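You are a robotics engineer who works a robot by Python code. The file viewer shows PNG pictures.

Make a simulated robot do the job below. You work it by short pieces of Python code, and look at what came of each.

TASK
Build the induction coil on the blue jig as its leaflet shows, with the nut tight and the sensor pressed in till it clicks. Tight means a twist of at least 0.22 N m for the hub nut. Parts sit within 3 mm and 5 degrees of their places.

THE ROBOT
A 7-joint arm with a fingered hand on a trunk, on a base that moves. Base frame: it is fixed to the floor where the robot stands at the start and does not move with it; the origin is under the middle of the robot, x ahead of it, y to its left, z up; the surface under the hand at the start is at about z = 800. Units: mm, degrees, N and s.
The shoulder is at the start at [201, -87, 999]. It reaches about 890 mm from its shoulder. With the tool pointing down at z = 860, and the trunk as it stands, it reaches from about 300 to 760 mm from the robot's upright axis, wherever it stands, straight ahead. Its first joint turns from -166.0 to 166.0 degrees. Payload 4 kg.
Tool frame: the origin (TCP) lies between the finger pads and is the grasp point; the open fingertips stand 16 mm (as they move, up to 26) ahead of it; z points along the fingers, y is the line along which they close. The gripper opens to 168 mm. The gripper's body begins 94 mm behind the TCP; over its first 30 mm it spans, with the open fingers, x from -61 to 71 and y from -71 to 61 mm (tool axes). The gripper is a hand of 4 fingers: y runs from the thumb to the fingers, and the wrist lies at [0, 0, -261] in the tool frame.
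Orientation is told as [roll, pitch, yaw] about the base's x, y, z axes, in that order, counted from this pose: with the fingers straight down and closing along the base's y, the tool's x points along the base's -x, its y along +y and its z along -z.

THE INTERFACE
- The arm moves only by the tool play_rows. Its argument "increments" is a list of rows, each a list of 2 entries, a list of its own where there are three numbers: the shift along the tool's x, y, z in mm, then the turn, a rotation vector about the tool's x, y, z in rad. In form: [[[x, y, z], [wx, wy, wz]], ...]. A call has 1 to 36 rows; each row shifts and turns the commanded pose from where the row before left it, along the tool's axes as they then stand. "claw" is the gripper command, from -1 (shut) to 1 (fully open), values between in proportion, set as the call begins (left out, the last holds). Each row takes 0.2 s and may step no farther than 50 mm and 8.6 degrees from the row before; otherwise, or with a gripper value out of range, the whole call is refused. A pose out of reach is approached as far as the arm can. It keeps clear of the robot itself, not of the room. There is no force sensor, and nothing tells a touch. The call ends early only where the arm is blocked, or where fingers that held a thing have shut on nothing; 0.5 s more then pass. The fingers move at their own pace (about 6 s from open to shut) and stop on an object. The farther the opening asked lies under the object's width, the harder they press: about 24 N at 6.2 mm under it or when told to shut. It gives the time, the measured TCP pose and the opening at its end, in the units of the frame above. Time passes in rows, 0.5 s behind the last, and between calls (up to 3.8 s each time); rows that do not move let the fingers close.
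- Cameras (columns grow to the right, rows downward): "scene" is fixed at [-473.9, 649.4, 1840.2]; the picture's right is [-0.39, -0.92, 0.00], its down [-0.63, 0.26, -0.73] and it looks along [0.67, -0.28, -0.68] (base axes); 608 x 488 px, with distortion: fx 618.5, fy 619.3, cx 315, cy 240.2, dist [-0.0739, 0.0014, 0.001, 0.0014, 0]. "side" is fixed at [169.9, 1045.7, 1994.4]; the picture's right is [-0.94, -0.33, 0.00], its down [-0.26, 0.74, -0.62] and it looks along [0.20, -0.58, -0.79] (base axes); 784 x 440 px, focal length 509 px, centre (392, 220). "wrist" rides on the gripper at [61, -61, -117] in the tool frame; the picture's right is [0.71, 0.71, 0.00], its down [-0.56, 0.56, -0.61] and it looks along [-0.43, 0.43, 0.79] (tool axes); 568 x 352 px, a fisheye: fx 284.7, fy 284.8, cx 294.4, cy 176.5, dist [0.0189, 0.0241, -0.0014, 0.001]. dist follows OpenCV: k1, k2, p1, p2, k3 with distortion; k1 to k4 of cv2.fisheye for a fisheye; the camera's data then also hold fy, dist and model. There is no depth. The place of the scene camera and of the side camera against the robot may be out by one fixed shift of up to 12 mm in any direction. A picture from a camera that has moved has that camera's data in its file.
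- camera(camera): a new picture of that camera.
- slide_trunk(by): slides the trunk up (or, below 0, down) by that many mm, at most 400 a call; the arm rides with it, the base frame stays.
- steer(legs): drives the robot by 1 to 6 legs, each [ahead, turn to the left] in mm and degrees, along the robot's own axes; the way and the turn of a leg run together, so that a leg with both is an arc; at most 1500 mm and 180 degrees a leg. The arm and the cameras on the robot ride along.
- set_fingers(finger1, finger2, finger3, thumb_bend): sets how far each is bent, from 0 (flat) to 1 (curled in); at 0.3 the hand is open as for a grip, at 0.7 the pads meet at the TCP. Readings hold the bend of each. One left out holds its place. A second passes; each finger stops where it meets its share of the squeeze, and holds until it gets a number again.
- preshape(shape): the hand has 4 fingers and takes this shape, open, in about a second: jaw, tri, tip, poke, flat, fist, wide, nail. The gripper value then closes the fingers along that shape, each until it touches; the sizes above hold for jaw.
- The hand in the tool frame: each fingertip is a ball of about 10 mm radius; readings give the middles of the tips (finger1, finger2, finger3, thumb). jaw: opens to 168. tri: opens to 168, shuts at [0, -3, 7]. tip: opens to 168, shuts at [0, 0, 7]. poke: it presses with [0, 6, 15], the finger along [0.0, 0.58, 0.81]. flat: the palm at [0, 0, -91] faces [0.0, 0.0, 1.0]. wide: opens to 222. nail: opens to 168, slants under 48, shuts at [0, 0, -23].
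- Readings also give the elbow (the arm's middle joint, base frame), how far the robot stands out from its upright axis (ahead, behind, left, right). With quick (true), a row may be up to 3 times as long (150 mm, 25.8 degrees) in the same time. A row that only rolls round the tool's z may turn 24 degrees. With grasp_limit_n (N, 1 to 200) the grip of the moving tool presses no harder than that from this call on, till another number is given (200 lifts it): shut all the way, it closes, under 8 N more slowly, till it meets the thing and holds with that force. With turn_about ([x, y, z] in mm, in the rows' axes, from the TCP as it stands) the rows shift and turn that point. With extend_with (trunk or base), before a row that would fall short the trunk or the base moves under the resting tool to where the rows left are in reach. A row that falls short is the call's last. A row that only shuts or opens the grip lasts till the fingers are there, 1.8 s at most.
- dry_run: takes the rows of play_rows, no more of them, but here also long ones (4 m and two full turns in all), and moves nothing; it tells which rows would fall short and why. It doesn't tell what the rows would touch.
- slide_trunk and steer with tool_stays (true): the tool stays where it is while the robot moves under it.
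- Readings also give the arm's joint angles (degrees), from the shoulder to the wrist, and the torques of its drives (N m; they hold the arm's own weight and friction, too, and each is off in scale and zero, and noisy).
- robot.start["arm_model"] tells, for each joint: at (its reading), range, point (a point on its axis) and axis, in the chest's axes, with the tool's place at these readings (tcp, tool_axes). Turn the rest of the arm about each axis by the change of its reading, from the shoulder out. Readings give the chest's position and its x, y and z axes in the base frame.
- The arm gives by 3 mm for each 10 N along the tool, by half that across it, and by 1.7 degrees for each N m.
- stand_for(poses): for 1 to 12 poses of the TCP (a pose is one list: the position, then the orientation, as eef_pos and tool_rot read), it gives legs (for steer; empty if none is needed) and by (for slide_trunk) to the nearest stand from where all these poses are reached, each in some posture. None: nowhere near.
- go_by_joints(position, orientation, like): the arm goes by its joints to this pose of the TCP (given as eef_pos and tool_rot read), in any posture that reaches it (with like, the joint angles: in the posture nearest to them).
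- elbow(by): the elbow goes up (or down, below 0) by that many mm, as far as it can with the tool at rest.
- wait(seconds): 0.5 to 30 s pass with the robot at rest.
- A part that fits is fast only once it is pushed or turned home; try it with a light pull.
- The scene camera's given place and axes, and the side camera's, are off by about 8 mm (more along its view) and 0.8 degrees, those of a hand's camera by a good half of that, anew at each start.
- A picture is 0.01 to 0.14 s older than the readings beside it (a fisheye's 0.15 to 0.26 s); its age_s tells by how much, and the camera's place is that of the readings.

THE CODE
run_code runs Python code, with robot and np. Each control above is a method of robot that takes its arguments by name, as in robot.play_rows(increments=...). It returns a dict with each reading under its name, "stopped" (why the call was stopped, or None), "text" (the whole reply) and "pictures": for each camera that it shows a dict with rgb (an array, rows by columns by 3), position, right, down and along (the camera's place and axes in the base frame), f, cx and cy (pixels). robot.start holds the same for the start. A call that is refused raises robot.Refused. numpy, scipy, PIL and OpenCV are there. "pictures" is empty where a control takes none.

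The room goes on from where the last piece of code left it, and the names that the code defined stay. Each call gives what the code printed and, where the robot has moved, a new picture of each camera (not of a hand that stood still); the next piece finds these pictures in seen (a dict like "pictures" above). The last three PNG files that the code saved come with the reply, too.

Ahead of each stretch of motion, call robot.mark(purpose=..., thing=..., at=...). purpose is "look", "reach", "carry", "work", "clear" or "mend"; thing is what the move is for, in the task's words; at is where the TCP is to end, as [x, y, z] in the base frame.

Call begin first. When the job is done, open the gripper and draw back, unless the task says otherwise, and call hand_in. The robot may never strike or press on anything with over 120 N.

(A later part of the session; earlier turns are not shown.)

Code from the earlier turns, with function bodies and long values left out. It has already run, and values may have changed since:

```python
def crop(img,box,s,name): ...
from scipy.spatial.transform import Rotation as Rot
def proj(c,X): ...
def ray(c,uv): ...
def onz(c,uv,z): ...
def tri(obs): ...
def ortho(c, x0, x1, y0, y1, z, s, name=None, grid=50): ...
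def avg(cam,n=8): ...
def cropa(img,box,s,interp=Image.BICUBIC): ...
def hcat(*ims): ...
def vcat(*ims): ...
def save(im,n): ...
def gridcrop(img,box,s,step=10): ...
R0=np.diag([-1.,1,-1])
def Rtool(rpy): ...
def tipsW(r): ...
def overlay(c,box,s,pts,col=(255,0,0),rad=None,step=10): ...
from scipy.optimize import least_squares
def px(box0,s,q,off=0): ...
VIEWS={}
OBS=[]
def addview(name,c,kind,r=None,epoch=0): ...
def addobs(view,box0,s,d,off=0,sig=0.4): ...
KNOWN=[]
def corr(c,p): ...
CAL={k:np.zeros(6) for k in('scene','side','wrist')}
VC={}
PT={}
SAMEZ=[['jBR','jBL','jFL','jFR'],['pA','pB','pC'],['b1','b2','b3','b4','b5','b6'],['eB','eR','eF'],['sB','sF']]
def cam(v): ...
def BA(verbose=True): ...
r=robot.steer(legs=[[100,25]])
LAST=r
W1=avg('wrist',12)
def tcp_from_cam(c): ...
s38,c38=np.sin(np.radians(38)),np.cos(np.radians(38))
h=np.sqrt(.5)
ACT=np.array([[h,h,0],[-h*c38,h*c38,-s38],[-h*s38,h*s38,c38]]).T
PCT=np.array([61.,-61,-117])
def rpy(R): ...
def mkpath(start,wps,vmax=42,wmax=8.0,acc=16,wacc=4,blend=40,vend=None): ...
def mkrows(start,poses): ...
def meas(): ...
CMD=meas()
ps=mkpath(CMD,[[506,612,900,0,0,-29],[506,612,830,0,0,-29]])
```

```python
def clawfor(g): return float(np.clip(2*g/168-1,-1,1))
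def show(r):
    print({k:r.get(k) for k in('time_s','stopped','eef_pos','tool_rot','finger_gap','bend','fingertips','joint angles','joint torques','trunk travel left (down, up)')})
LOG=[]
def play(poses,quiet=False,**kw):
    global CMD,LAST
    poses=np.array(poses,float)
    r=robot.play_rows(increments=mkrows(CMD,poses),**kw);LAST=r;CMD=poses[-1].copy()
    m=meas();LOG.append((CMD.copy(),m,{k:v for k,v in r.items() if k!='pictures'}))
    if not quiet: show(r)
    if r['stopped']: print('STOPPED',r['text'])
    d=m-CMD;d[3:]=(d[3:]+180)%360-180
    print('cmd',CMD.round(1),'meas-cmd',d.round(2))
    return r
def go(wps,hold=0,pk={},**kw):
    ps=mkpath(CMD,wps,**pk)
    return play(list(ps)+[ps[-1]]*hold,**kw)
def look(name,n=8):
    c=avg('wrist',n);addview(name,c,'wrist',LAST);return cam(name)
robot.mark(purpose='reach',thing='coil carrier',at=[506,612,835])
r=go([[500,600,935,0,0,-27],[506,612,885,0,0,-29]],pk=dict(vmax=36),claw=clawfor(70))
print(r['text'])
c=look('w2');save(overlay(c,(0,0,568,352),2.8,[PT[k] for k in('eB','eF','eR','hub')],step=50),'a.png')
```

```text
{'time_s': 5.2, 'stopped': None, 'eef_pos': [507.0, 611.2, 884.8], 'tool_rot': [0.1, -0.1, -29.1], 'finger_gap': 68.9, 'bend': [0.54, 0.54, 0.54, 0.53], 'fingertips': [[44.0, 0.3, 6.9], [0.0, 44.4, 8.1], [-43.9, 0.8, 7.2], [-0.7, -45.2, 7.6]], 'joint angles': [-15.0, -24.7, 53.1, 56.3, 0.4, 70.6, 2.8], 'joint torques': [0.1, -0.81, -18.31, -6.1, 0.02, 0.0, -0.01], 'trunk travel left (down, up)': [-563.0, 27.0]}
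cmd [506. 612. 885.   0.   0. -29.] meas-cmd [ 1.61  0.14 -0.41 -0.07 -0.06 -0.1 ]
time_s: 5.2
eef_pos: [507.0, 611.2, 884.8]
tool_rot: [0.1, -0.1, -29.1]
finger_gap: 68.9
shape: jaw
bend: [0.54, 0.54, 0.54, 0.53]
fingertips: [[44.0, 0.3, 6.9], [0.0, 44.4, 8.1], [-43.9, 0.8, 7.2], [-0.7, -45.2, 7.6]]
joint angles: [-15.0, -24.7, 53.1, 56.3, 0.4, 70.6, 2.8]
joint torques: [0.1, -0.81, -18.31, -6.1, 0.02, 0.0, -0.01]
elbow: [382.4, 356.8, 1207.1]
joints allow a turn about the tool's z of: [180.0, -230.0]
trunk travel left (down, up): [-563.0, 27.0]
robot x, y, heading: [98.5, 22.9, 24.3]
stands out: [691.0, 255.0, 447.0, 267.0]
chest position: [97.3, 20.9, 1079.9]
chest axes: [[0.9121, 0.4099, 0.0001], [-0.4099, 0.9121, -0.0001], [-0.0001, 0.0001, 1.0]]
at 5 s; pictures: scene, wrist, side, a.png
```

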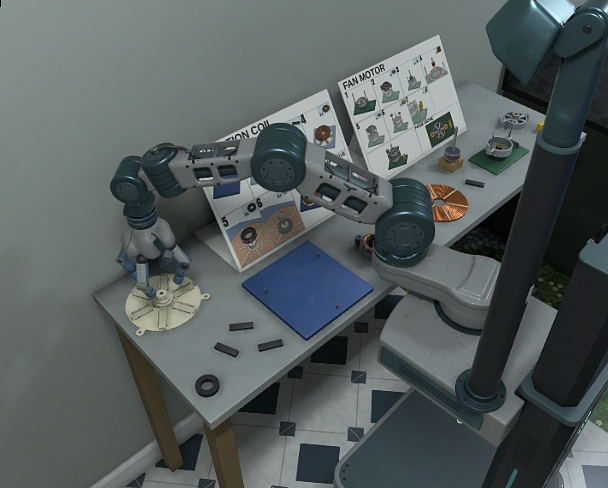

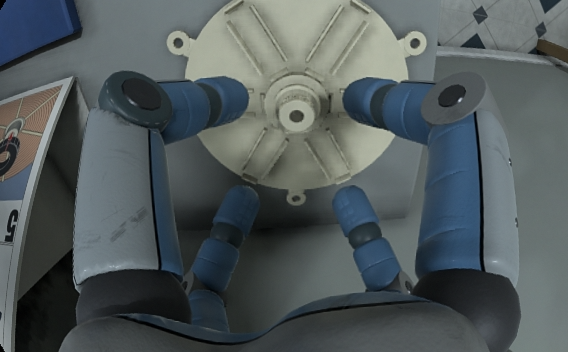

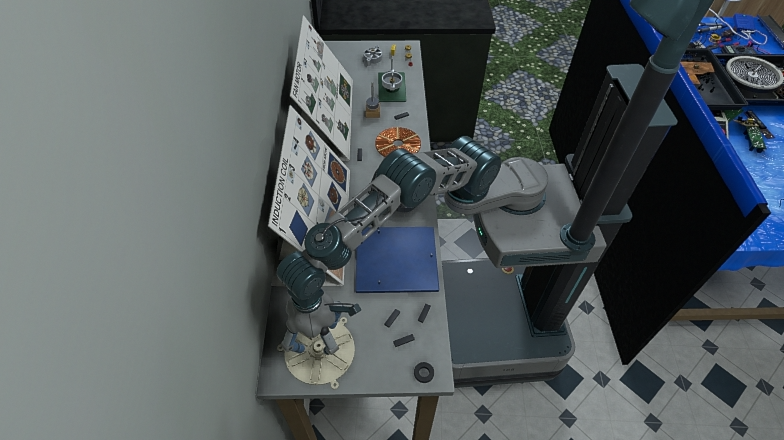

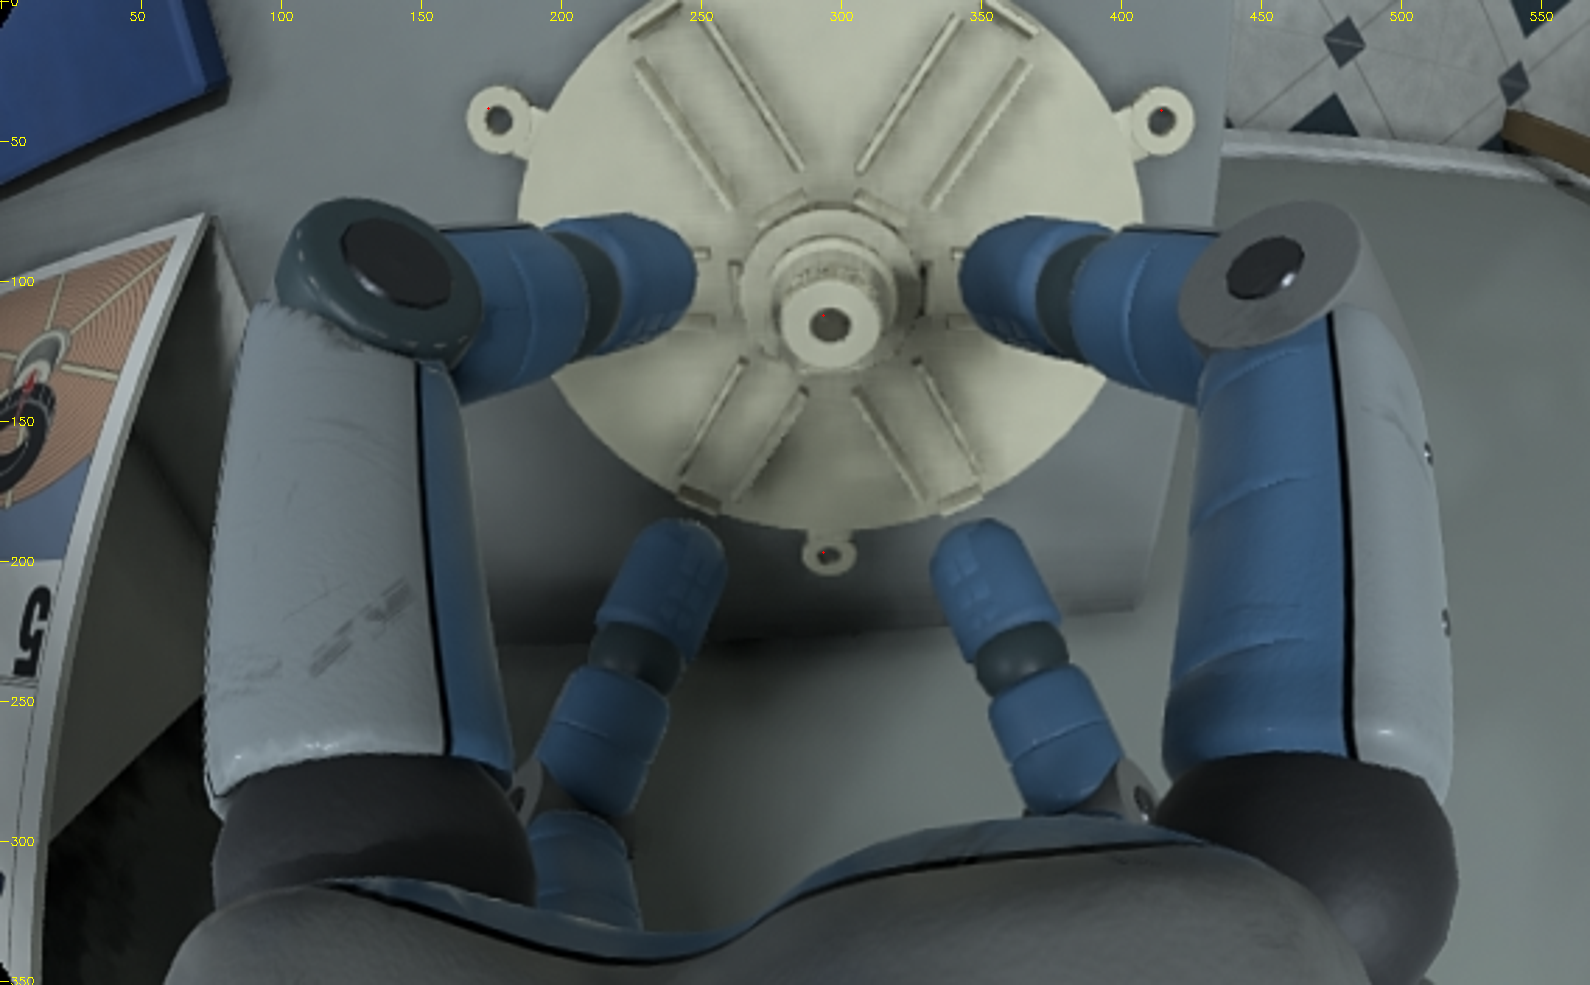

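```python
save(gridcrop(VIEWS['w2']['c']['rgb'],(160,0,435,215),5.5),'a.png')
addobs('w2',(0,0),2.8,dict(eR=(498,120),eF=(1162.5,121),eB=(829,556),hub=(830,325)),sig=0.3)
addobs('w2',(0,0),2.8,dict(jBL=(209,93)),sig=0.8)
BA()
save(hcat(overlay(cam('w2'),(190,60,400,240),4,tipsW(LAST)+meas()[:3]-LAST['eef_pos'],rad=10),overlay(cam('w1'),(100,0,500,270),2,tipsW(VIEWS['w1']['r']),rad=10)),'b.png')
def ringpts(c,r,z,n=90): 
    t=np.linspace(0,2*np.pi,n,endpoint=False);return np.c_[c[0]+r*np.cos(t),c[1]+r*np.sin(t),np.full(n,z)]
Cc=np.mean([PT[k] for k in('eB','eF','eR')],0);print(Cc,[(np.linalg.norm(PT[k]-Cc).round(2),np.degrees(np.arctan2(*(PT[k]-Cc)[1::-1])).round(2)) for k in('eB','eF','eR')])
Cj=np.mean([PT[k] for k in('pA','pB','pC')],0);print(Cj,[(np.linalg.norm(PT[k]-Cj).round(2),np.degrees(np.arctan2(*(PT[k]-Cj)[1::-1])).round(2)) for k in('pA','pB','pC')])
ortho(cam('w2'),Cc[0]-110,Cc[0]+110,Cc[1]-110,Cc[1]+110,Cc[2],5,'c.png',20);
```

```text
scene rms 0.18 []
side rms 0.15 []
w0 rms 0.23 []
w1 rms 0.15 []
w2 rms 0.25 []
{'scene': [1.92, -2.68, -10.06, 0.04, -0.06, 0.38], 'side': [-4.34, 1.82, 11.74, -0.13, 0.25, -0.15], 'wrist': [-0.79, 3.18, 6.8, 0.22, -0.05, 0.22]} sd wrist [1.93 1.77 1.58 0.15 0.16 0.18]
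{'w0': [-0.08, 0.17, -0.16, -0.03, -0.04, 0.06], 'w1': [0.05, -0.14, 0.31, 0.04, 0.07, -0.1], 'w2': [0.02, 0.02, -0.11, -0.0, -0.03, 0.04]}
b1 [370.9 472.1 803.1] [1.3 1.6 2. ]
b2 [298.2 431.1 803.1] [1.4 1.6 2. ]
b3 [322.5 520.3 803.1] [1.4 1.7 2. ]
b4 [666.7 -48.6 803.1] [2.2 2.  2. ]
b5 [458.8  -8.5 803.1] [1.6 1.5 2. ]
b6 [ 598.5 -276.8  803.1] [3.  2.8 2. ]
coil [ 565.8 -142.8  802.4] [2.7 2.5 3.4]
eB [602.4 638.8 801.4] [1.5 1.7 2.1]
eF [440.3 680.5 801.4] [1.5 1.8 2.1]
eR [485.4 519.5 801.4] [1.3 1.6 2.1]
hub [509.4 612.7 827.6] [1.5 1.7 2.3]
jBL [485.9 434.4 809. ] [1.2 1.5 1.9]
jBR [559.4 238.5 809. ] [1.4 1.3 1.9]
jFL [279.7 356.7 809. ] [1.3 1.6 1.9]
jFR [353.5 160.2 808.9] [1.4 1.5 1.9]
nut [251.4 582.1 805.9] [1.6 1.8 2.2]
pA [494.  236.2 823. ] [1.3 1.3 1.9]
pB [435.1 392.5 823. ] [1.3 1.4 1.9]
pC [329.2 263.3 823. ] [1.3 1.4 1.9]
sB [502.8 127.2 827.3] [1.5 1.4 2. ]
sF [425.9  72.1 827.3] [1.5 1.4 2. ]
sens [561.4  -7.3 822.2] [2.5 2.4 3.2]
[509.34951467 612.91816544 801.39171568] [(np.float64(96.56), np.float64(15.56)), (np.float64(96.59), np.float64(135.62)), (np.float64(96.49), np.float64(-104.39))]
[419.45313287 297.33706619 822.97382103] [(np.float64(96.4), np.float64(-39.34)), (np.float64(96.41), np.float64(80.65)), (np.float64(96.42), np.float64(-159.33))]
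at 5 s; pictures: a.png, b.png, c.png
```

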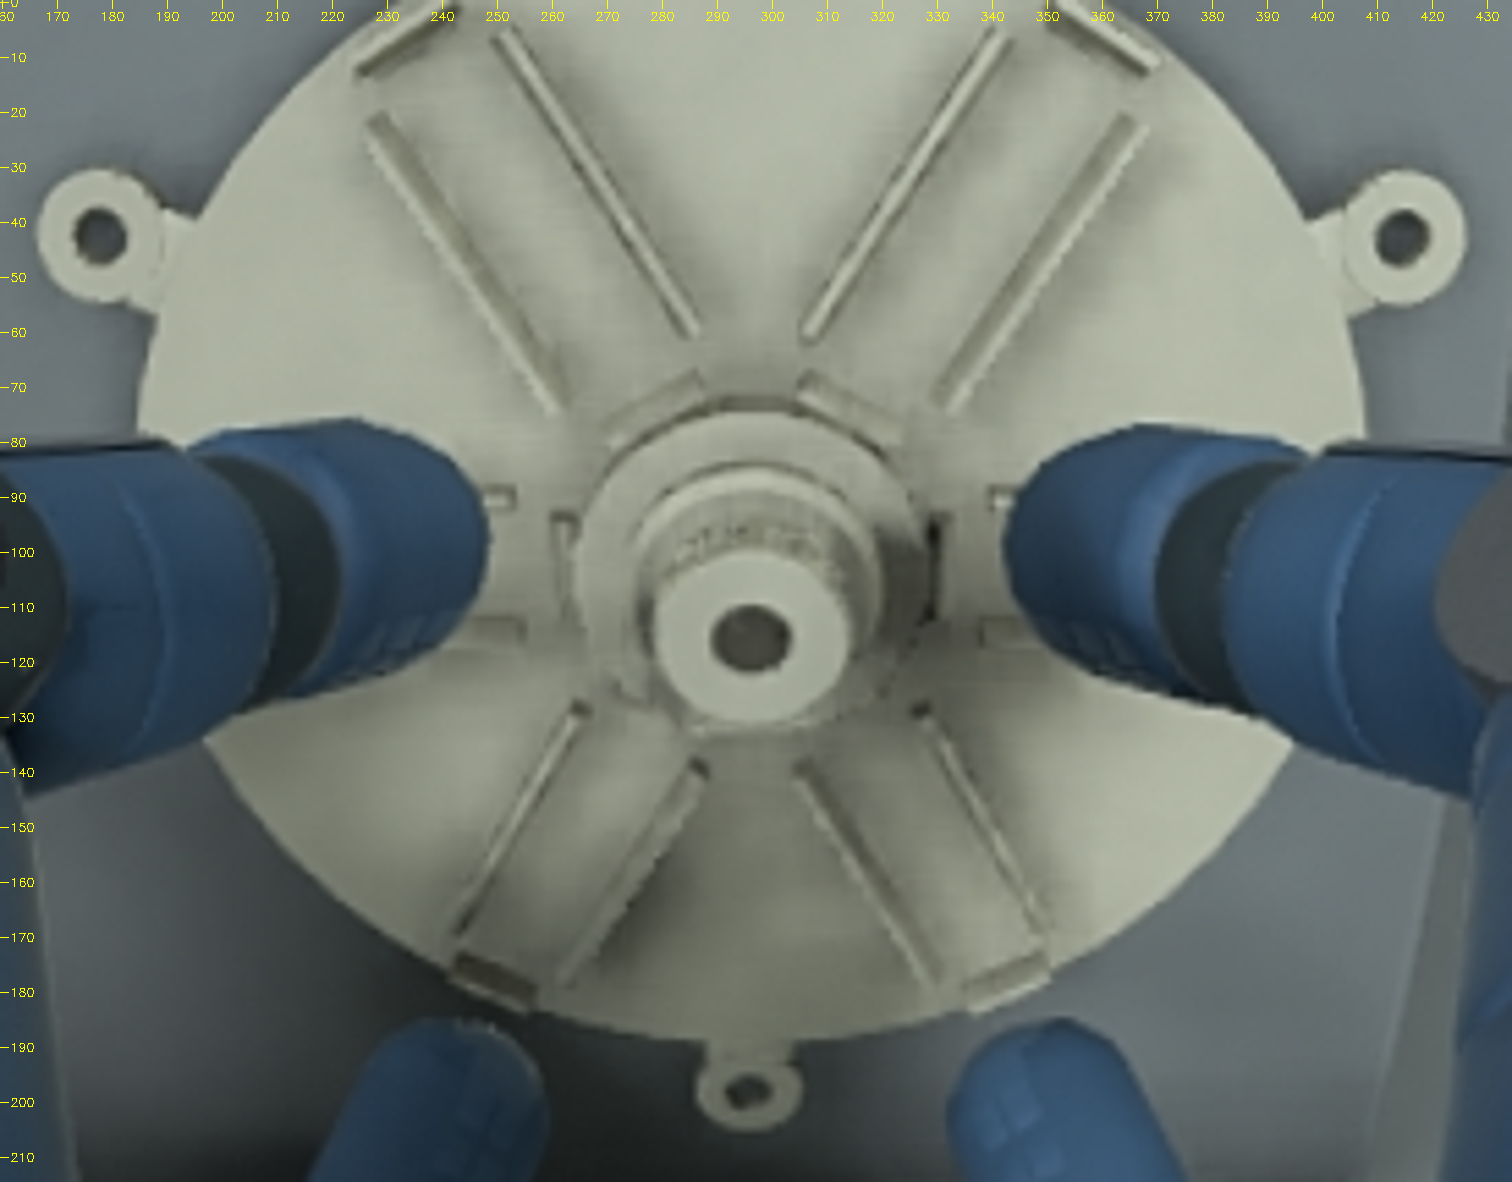

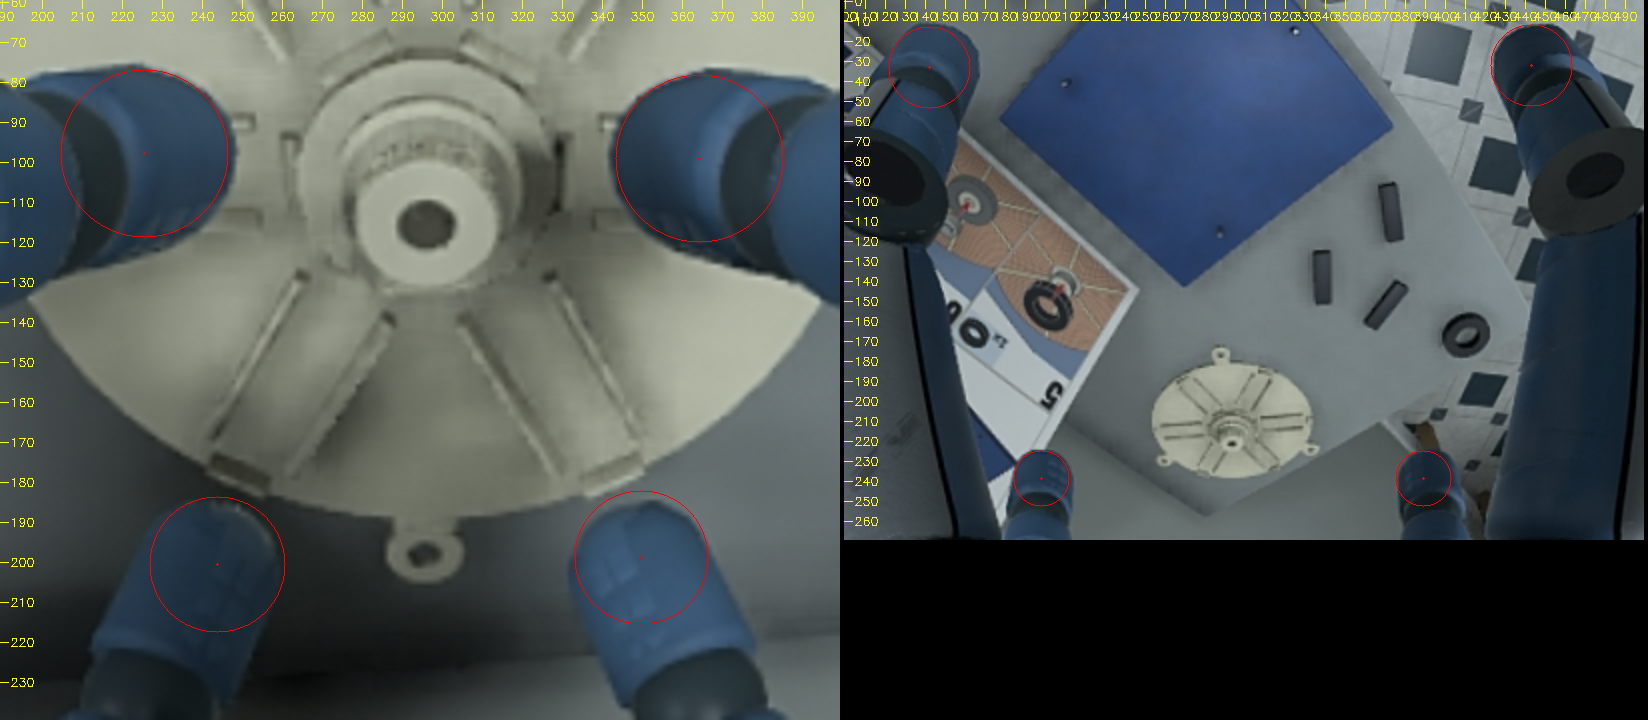

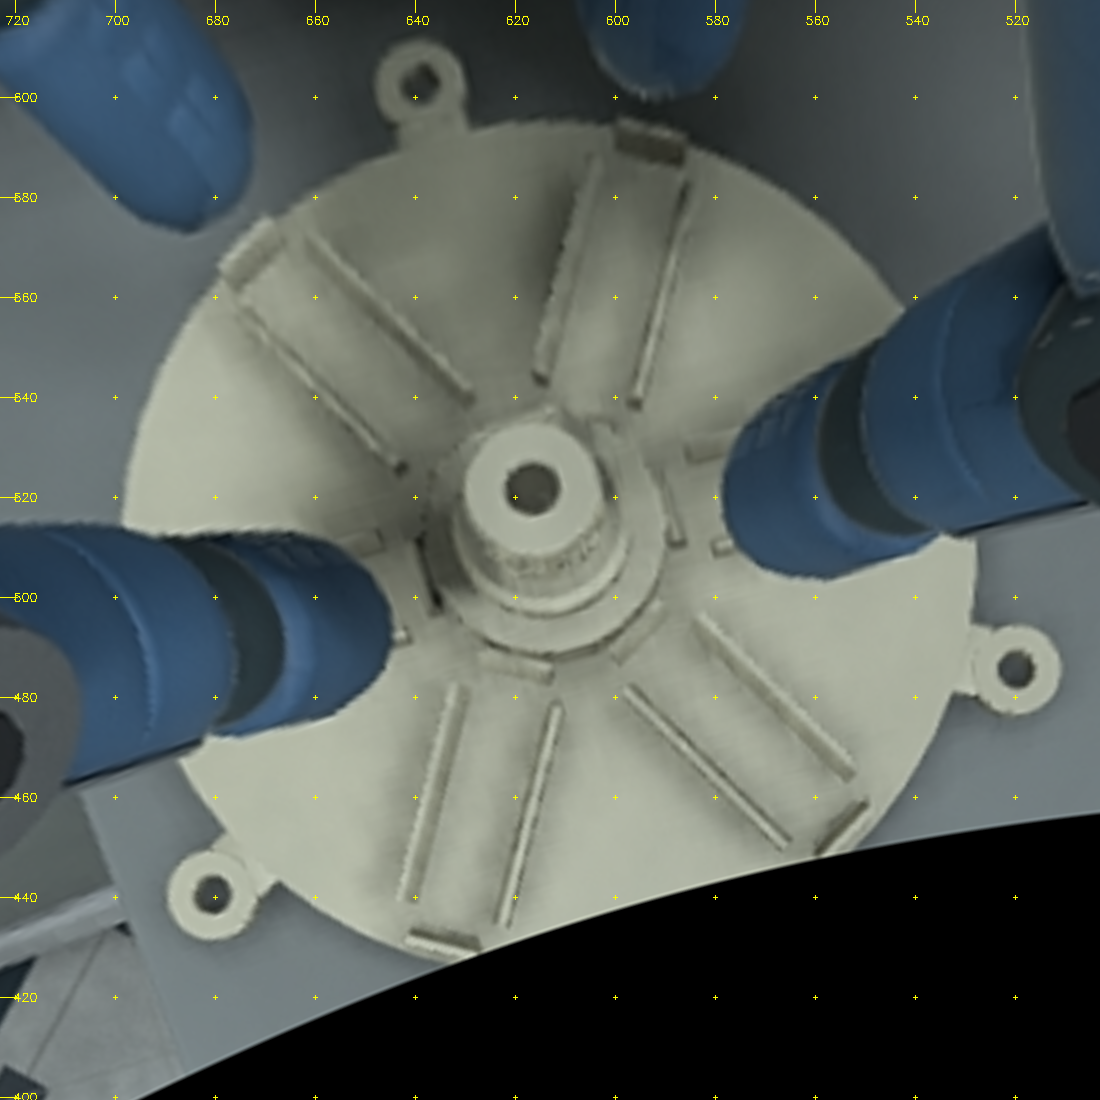

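```python
def sync(rot=False):
    global CMD
    m=meas();CMD[:3]=m[:3]
    if rot: CMD[3:]=CMD[3:]+((m[3:]-CMD[3:]+180)%360-180)
sync()
robot.mark(purpose='reach',thing='coil carrier',at=[509,613,830])
r=go([[509.1,612.8,830,0,0,-29.3]],pk=dict(vmax=20,acc=8),claw=clawfor(44))
c=look('w3');save(overlay(c,(0,0,568,352),2.8,[PT[k] for k in('eB','eF','eR','hub')],step=50),'a.png')
```

```text
{'time_s': 6.6, 'stopped': None, 'eef_pos': [507.8, 611.8, 829.8], 'tool_rot': [0.0, -0.1, -29.1], 'finger_gap': 43.2, 'bend': [0.6, 0.6, 0.6, 0.6], 'fingertips': [[29.8, 0.0, 6.2], [0.4, 29.5, 5.6], [-30.2, -0.9, 5.3], [0.7, -31.0, 7.4]], 'joint angles': [-14.8, -24.9, 58.4, 58.0, 0.3, 63.6, 2.8], 'joint torques': [0.03, -0.32, -19.47, -6.08, -0.03, -0.05, -0.02], 'trunk travel left (down, up)': [-563.0, 27.0]}
cmd [509.1 612.8 830.    0.    0.  -29.3] meas-cmd [-0.07 -0.31 -0.74 -0.06 -0.12  0.19]
at 7 s; pictures: scene, wrist, side, a.png
```

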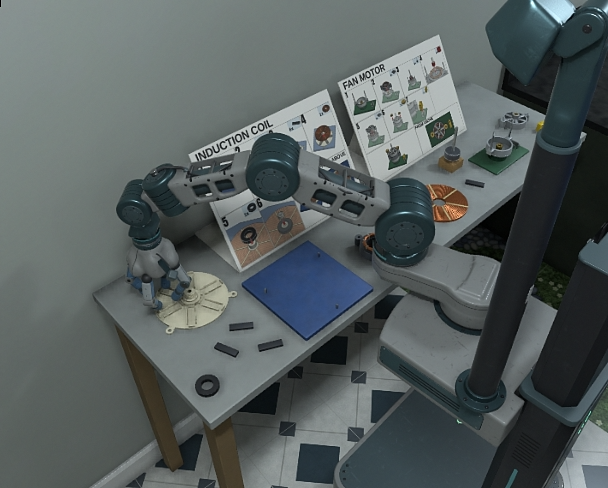

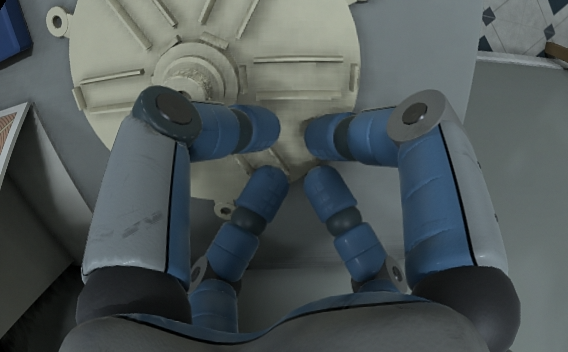

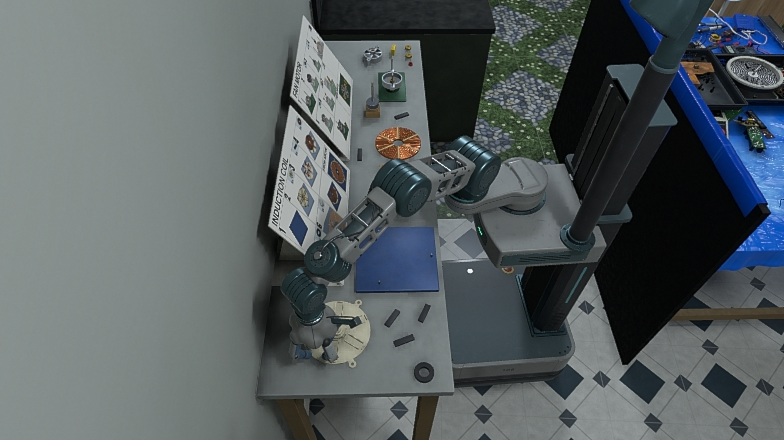

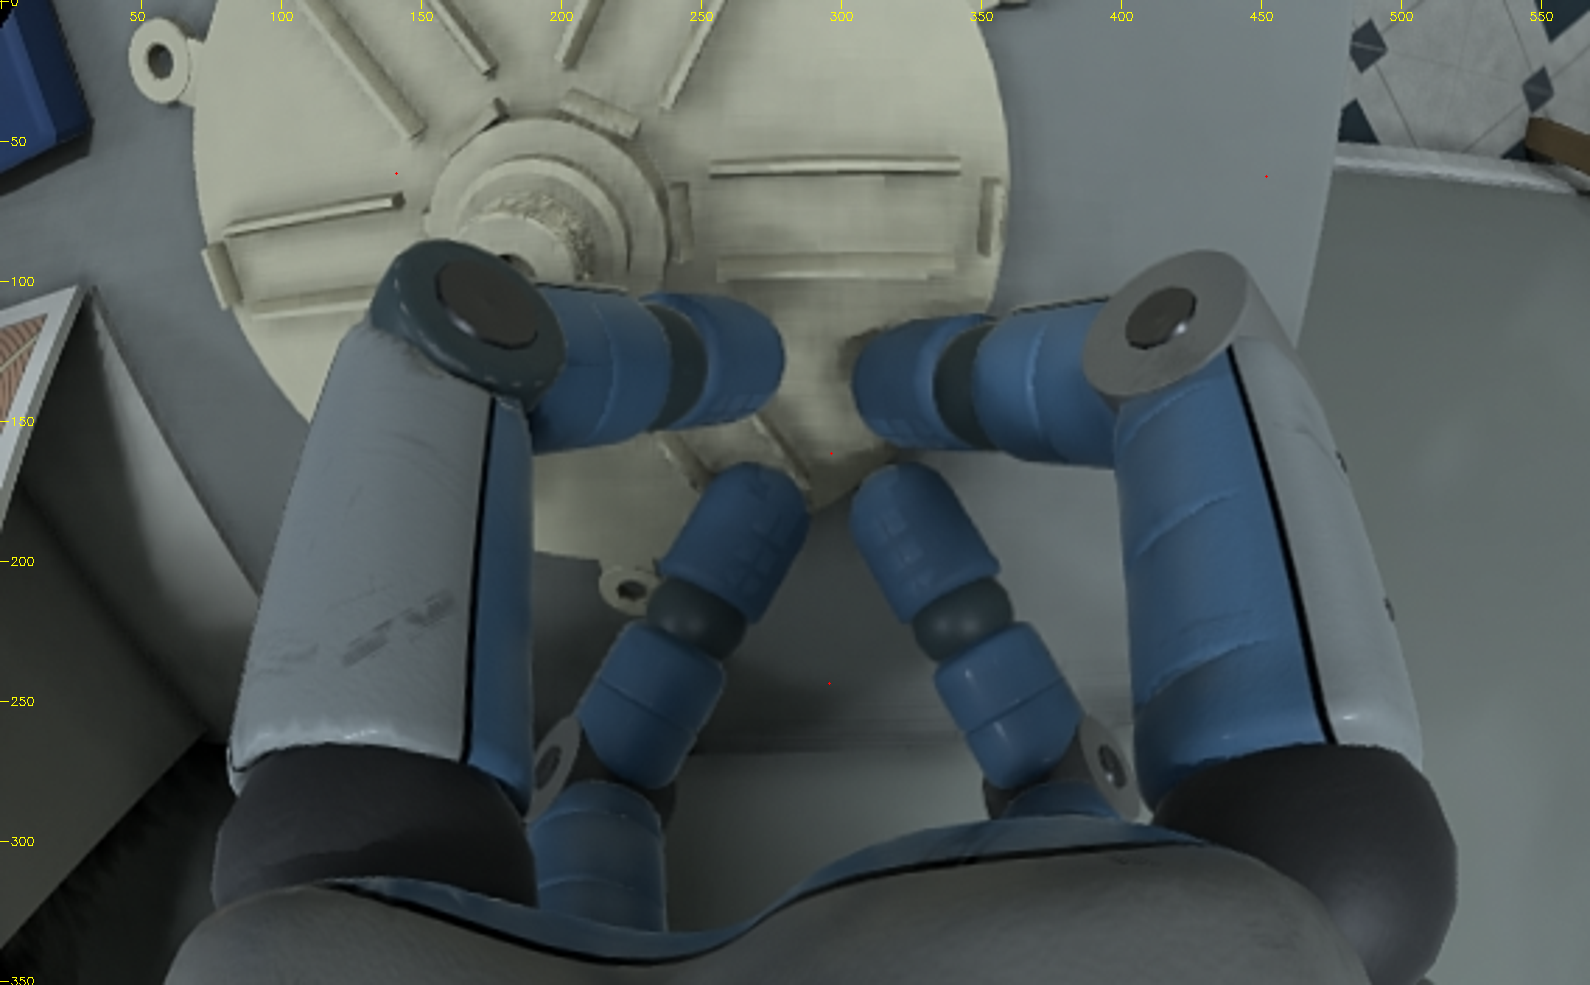

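```python
st=LOG[-2][0].copy();st[:3]=LOG[-2][1][:3]
print(np.array(mkrows(st,mkpath(st,[[509.1,612.8,830,0,0,-29.3]],vmax=20,acc=8))).reshape(-1,6).round(3))
print(LOG[-1][2]['text'])
c=cam('w3')
E=onz(c,[px((0,0),2.8,(159,62)),px((0,0),2.8,(630,589))],PT['eR'][2]);print(E,np.linalg.norm(E[0]-E[1]))
S1={k:avg(k,4) for k in('scene','side')}
addview('scene1',S1['scene'],'scene');addview('side1',S1['side'],'side')
save(hcat(gridcrop(S1['scene']['rgb'],(140,262,250,344),8),gridcrop(S1['side']['rgb'],(292,290,382,374),8)),'a.png')
save(gridcrop(c['rgb'],(30,0,380,230),4.5),'b.png')
```

```text
[[-0.085  0.113  4.747  0.     0.     0.   ]
 [-0.227  0.301 12.659  0.     0.     0.001]
 [-0.355  0.471 19.78   0.     0.     0.002]
 [-0.226  0.302 12.659  0.     0.     0.001]
 [-0.085  0.113  4.747  0.     0.     0.   ]]
time_s: 6.6
eef_pos: [507.8, 611.8, 829.8]
tool_rot: [0.0, -0.1, -29.1]
finger_gap: 43.2
shape: jaw
bend: [0.6, 0.6, 0.6, 0.6]
fingertips: [[29.8, 0.0, 6.2], [0.4, 29.5, 5.6], [-30.2, -0.9, 5.3], [0.7, -31.0, 7.4]]
joint angles: [-14.8, -24.9, 58.4, 58.0, 0.3, 63.6, 2.8]
joint torques: [0.03, -0.32, -19.47, -6.08, -0.03, -0.05, -0.02]
elbow: [384.7, 367.5, 1187.5]
joints allow a turn about the tool's z of: [170.0, -180.0]
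trunk travel left (down, up): [-563.0, 27.0]
robot x, y, heading: [98.5, 22.9, 24.3]
stands out: [686.0, 255.0, 440.0, 267.0]
chest position: [97.5, 21.1, 1079.8]
chest axes: [[0.9121, 0.4099, -0.0001], [-0.4099, 0.9121, -0.0002], [0.0, 0.0002, 1.0]]
[[468.41488679 461.03262995 801.40743089]
 [580.53994514 580.10590858 801.40743089]] 163.55572259678985
at 7 s; pictures: a.png, b.png
```

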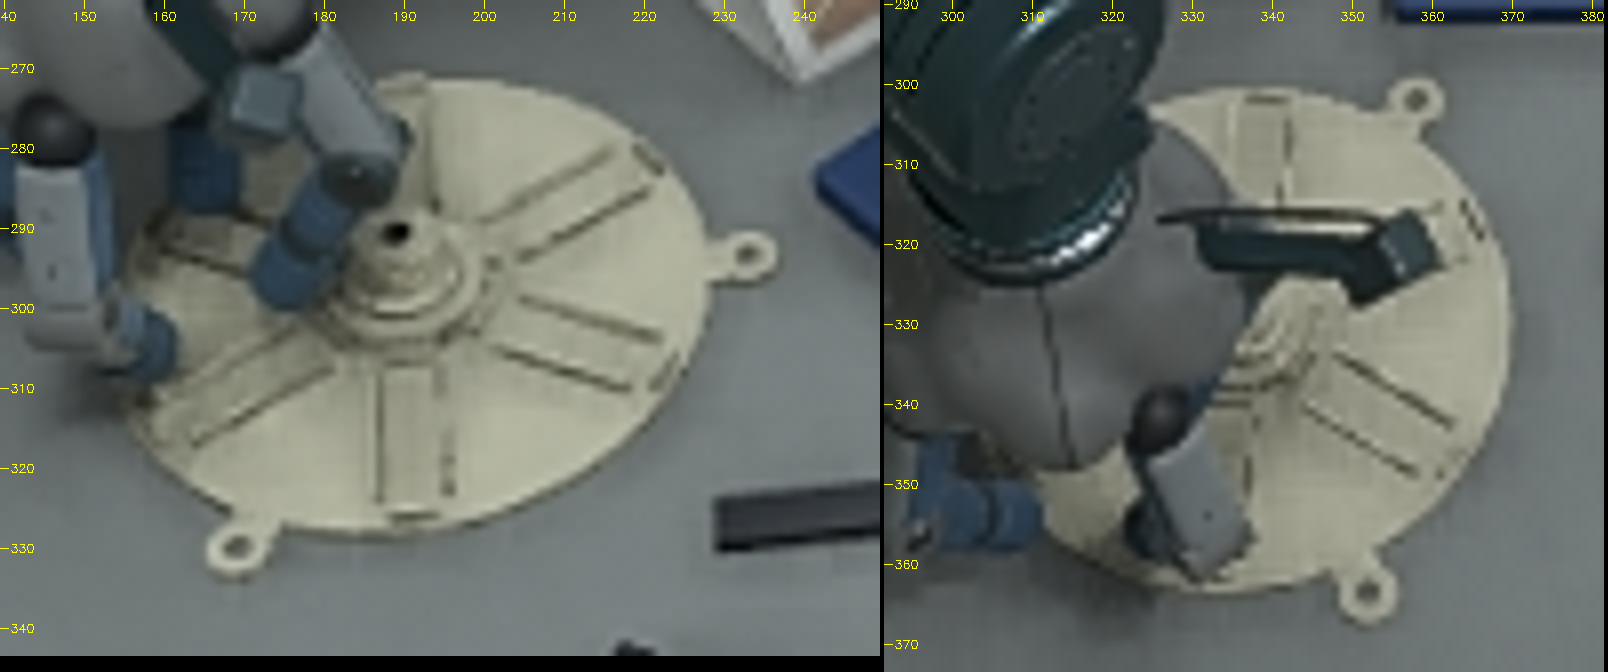

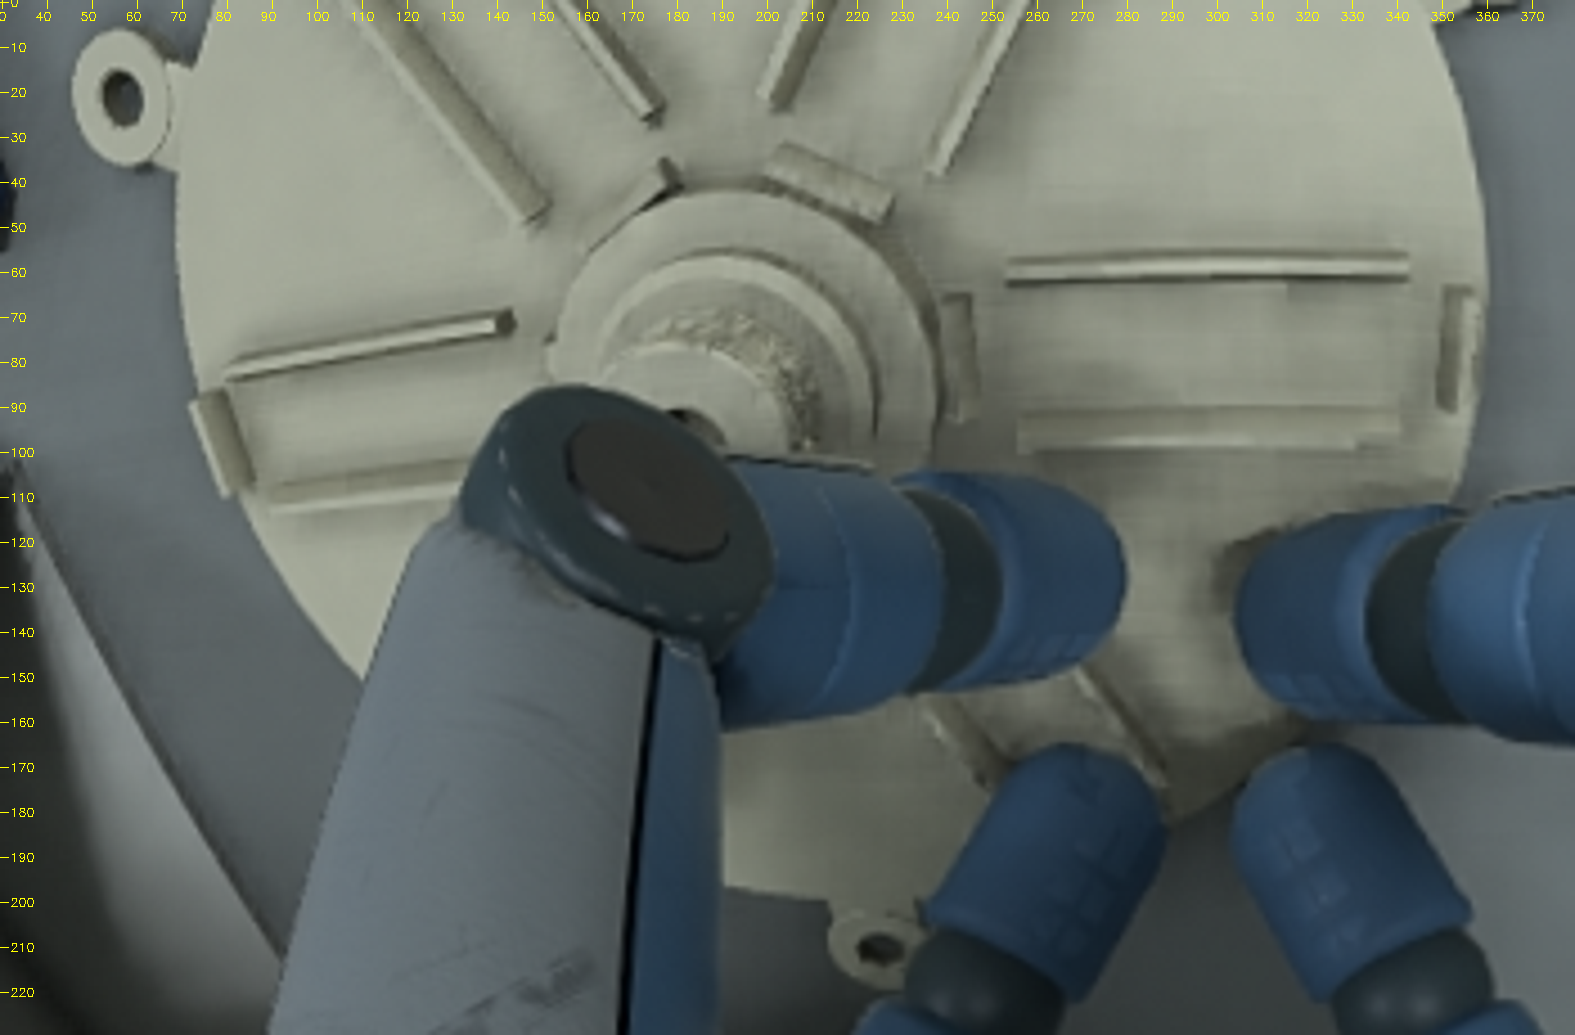

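```python
addobs('w3',(30,0),4.5,dict(eR2=(122,99),eB2=(879,948)),sig=0.4)
addobs('w3',(0,0),2.8,dict(jBL=(62,158)),sig=1.0)
addobs('scene1',(140,262),8,dict(eR2=(747,254),eF2=(238,547),hub2=(396,233)))
addobs('side1',(292,290),8,dict(eR2=(1417,99),eF2=(1368,591)),884)
addobs('w2',(160,0),5.5,dict(eR=(100.5,237),eF=(1403.5,238),eB=(749,1093),hub=(751,639)),sig=0.25)
SAMEZ.append(['eB2','eR2','eF2','eR'])
TRIS=[['pA','pB','pC'],['eB','eF','eR'],['eB2','eF2','eR2']]
EXTRA=[]
def ex_tri(G):
    d=np.array([np.linalg.norm(G(t[i])-G(t[(i+1)%3])) for t in TRIS for i in range(3)]);return (d-d.mean())/0.1
def ex_hub(G):
    return np.r_[(G('hub')-np.mean([G(k) for k in TRIS[1]],0))[:2],(G('hub2')-np.mean([G(k) for k in TRIS[2]],0))[:2],G('hub')[2]-G('hub2')[2]]/0.1
EXTRA+=[ex_tri,ex_hub]
def BA(verbose=True,only=None):
    names=sorted({o[1] for o in OBS});wv=[v for v in VIEWS if VIEWS[v]['kind']=='wrist' and any(o[0]==v for o in OBS)]
    for n in names:
        if n not in PT:
            ob=[(cam(o[0]),o[2]) for o in OBS if o[1]==n]
            PT[n]=tri(ob)[0] if len(ob)>1 else onz(ob[0][0],ob[0][1],803)[0]
    x0=np.r_[CAL['scene'],CAL['side'],CAL['wrist'],np.concatenate([VC.get(v,np.zeros(6)) for v in wv]),np.concatenate([PT[n] for n in names])]
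    idx={n:i for i,n in enumerate(names)}
    byv={v:[o for o in OBS if o[0]==v] for v in VIEWS}
    def f(x,rep=False):
        cal=dict(scene=x[:6],side=x[6:12],wrist=x[12:18]);vc={v:x[18+6*i:24+6*i] for i,v in enumerate(wv)};X=x[18+6*len(wv):].reshape(-1,3)
        res=[cal['scene']/[9,9,14,.7,.7,.7],cal['side']/[9,9,14,.7,.7,.7],cal['wrist']/[4,4,7,.45,.45,.45]]
        for v in wv: res.append(vc[v]/np.array([.5,.5,.5,.1,.1,.1])/VIEWS[v].get('loose',1))
        for v,os in byv.items():
            kn=[k for k in KNOWN if k[0]==v]
            if not os and not kn: continue
            c0=c=corr(VIEWS[v]['c'],cal[VIEWS[v]['kind']])
            if v in vc: c=corr(c,vc[v])
            if os:
                e=proj(c,X[[idx[o[1]] for o in os]])-np.array([o[2] for o in os])
                res.append((e/np.array([o[3] for o in os])[:,None]).ravel())
                if rep: print(v,'rms %.2f'%np.sqrt((e**2).mean()),[(o[1],q.round(1).tolist()) for o,q in zip(os,e) if np.abs(q).max()>2.2*o[3]],vc[v].round(2) if v in vc else '')
            for k in kn: res.append((proj(c0,k[1])[0]-k[2])/k[3])
        for g in SAMEZ:
            z=np.array([X[idx[n],2] for n in g if n in idx])
            if len(z): res.append((z-z.mean())/0.15)
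        for e in EXTRA: res.append(e(lambda n:X[idx[n]]))
        res.append((X[:,2]-810)/300)
        return np.concatenate(res)
    s=least_squares(f,x0,loss='soft_l1',f_scale=2,x_scale='jac');x=s.x
    sd=np.sqrt(np.diag(np.linalg.inv(s.jac.T@s.jac)))
    CAL.update(scene=x[:6],side=x[6:12],wrist=x[12:18])
    for i,v in enumerate(wv): VC[v]=x[18+6*i:24+6*i]
    for n,X in zip(names,x[18+6*len(wv):].reshape(-1,3)): PT[n]=X
    f(x,True)
    print({k:v.round(2).tolist() for k,v in CAL.items()},'sd wrist',sd[12:18].round(2))
    if verbose:
        for n,q in zip(names,sd[18+6*len(wv):].reshape(-1,3)):
            if not n.startswith('_') and (only is None or n in only): print(n,PT[n].round(1),q.round(1))
BA()
def tripose(t):
    C=np.mean([PT[k] for k in t],0);print(C.round(2),[(float(np.linalg.norm(PT[k]-C).round(2)),float(np.degrees(np.arctan2(*(PT[k]-C)[1::-1])).round(2))) for k in t]);return C
for t in TRIS: tripose(t)
```

```text
scene rms 0.19 [] 
side rms 0.15 [] 
w0 rms 0.25 [] [-0.12  0.15 -0.23 -0.03 -0.02  0.06]
w1 rms 0.17 [] [ 0.07 -0.16  0.39  0.05  0.1  -0.11]
w2 rms 0.10 [] [-0.07 -0.08  0.71  0.01 -0.04  0.01]
w3 rms 1.45 [('jBL', [-0.2, -3.5])] [ 0.13  0.13 -0.93 -0.02 -0.04  0.04]
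scene1 rms 0.14 [] 
side1 rms 0.13 [] 
{'scene': [1.84, -2.23, -11.5, 0.05, -0.06, 0.33], 'side': [-3.86, 2.68, 10.1, -0.1, 0.22, -0.18], 'wrist': [0.37, 3.08, 6.68, 0.23, -0.23, 0.12]} sd wrist [1.73 1.71 1.55 0.12 0.14 0.16]
b1 [371.1 472.1 801.9] [1.3 1.5 1.9]
b2 [298.3 430.9 801.9] [1.3 1.6 1.9]
b3 [322.5 520.4 801.9] [1.4 1.6 1.9]
b4 [668.  -49.6 801.9] [2.1 1.9 1.9]
b5 [459.4  -9.4 801.9] [1.6 1.5 1.9]
b6 [ 600.  -278.4  801.9] [3.  2.7 1.9]
coil [ 567.  -144.3  801.2] [2.6 2.4 3.3]
eB [602.8 639.4 800.2] [1.4 1.6 1.9]
eB2 [583.  580.7 800. ] [1.3 1.5 1.9]
eF [440.6 680.8 800.1] [1.4 1.7 1.9]
eF2 [420.3 619.6 800. ] [1.4 1.7 1.9]
eR [485.8 519.7 800.1] [1.2 1.5 1.9]
eR2 [468.  459.2 800. ] [1.2 1.5 1.9]
hub [509.7 613.3 826.6] [1.3 1.6 2. ]
hub2 [490.4 553.1 826.6] [1.3 1.5 2. ]
jBL [486.6 434.4 808.1] [1.2 1.4 1.8]
jBR [560.1 238.2 808.1] [1.3 1.3 1.8]
jFL [279.8 356.4 808.1] [1.3 1.5 1.8]
jFR [353.7 159.8 808. ] [1.4 1.5 1.8]
nut [251.3 582.2 804.4] [1.5 1.8 2.1]
pA [494.5 236.  822.1] [1.2 1.2 1.9]
pB [435.4 392.5 822.1] [1.2 1.4 1.9]
pC [329.3 263.  822.1] [1.3 1.4 1.9]
sB [503.3 126.9 826.7] [1.4 1.3 2. ]
sF [426.2  71.7 826.6] [1.4 1.4 2. ]
sens [562.2  -8.  821.3] [2.5 2.4 3.2]
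[419.72 297.18 822.12] [(96.61, -39.31), (96.61, 80.69), (96.61, -159.31)]
[509.71 613.32 800.15] [(96.62, 15.66), (96.63, 135.68), (96.6, -104.33)]
[490.44 553.13 800.02] [(96.6, 16.57), (96.62, 136.57), (96.6, -103.42)]
at 7 s; pictures: none, as the robot has not moved
```

```python
OBS[:]=[o for o in OBS if not(o[0] in('w2','w3') and o[1]=='jBL')]
BA(only=['hub2','eR2','jBL','b1'])
C2=tripose(TRIS[2]);tripose(TRIS[0])
sync()
robot.mark(purpose='mend',thing='coil carrier',at=[C2[0],C2[1],828])
r=go([[CMD[0],CMD[1],862,0,0,-29.3],[C2[0],C2[1],862,0,0,-28.5],[C2[0],C2[1],828,0,0,-28.5]],pk=dict(vmax=18,acc=8,blend=12))
c=look('w4');save(overlay(c,(0,0,568,352),2.8,[PT[k] for k in('eB2','eF2','eR2','hub2')],step=50),'a.png')
```

```text
scene rms 0.17 [] 
side rms 0.15 [] 
w0 rms 0.24 [] [-0.11  0.18 -0.25 -0.04 -0.03  0.08]
w1 rms 0.16 [] [ 0.08 -0.15  0.36  0.04  0.09 -0.08]
w2 rms 0.10 [] [-0.06 -0.3   0.6   0.03 -0.04  0.02]
w3 rms 0.23 [] [ 0.1   0.32 -0.7  -0.03 -0.03 -0.02]
scene1 rms 0.09 [] 
side1 rms 0.08 [] 
{'scene': [2.5, -2.65, -11.47, 0.02, -0.09, 0.32], 'side': [-4.35, 1.98, 9.8, -0.14, 0.24, -0.2], 'wrist': [0.54, 3.28, 7.05, 0.27, -0.2, 0.08]} sd wrist [1.73 1.73 1.58 0.12 0.14 0.17]
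b1 [370.8 472.3 801.9] [1.3 1.5 1.9]
eR2 [468.7 459.4 799.8] [1.2 1.5 2. ]
hub2 [490.9 553.4 826.4] [1.3 1.5 2. ]
jBL [485.6 434.3 808.3] [1.3 1.5 1.8]
[490.85 553.41 799.8 ] [(96.58, 16.74), (96.59, 136.74), (96.57, -103.25)]
[419.48 297.41 822.2 ] [(96.58, -39.29), (96.58, 80.71), (96.59, -159.29)]
{'time_s': 8.7, 'stopped': None, 'eef_pos': [490.4, 552.4, 828.3], 'tool_rot': [-0.4, -0.2, -28.7], 'finger_gap': 43.8, 'bend': [0.6, 0.6, 0.6, 0.6], 'fingertips': [[31.2, -0.4, 7.4], [0.6, 31.2, 7.2], [-30.8, -0.2, 7.3], [0.7, -31.0, 7.4]], 'joint angles': [-6.8, -34.4, 46.7, 80.5, 0.4, 53.1, 3.7], 'joint torques': [0.45, -0.23, -17.64, -5.61, -0.08, -0.04, -0.04], 'trunk travel left (down, up)': [-563.0, 27.0]}
cmd [490.9 553.4 828.    0.    0.  -28.5] meas-cmd [-2.11 -0.76 -0.4  -0.3  -0.11 -0.07]
at 9 s; pictures: scene, wrist, side, a.png
```

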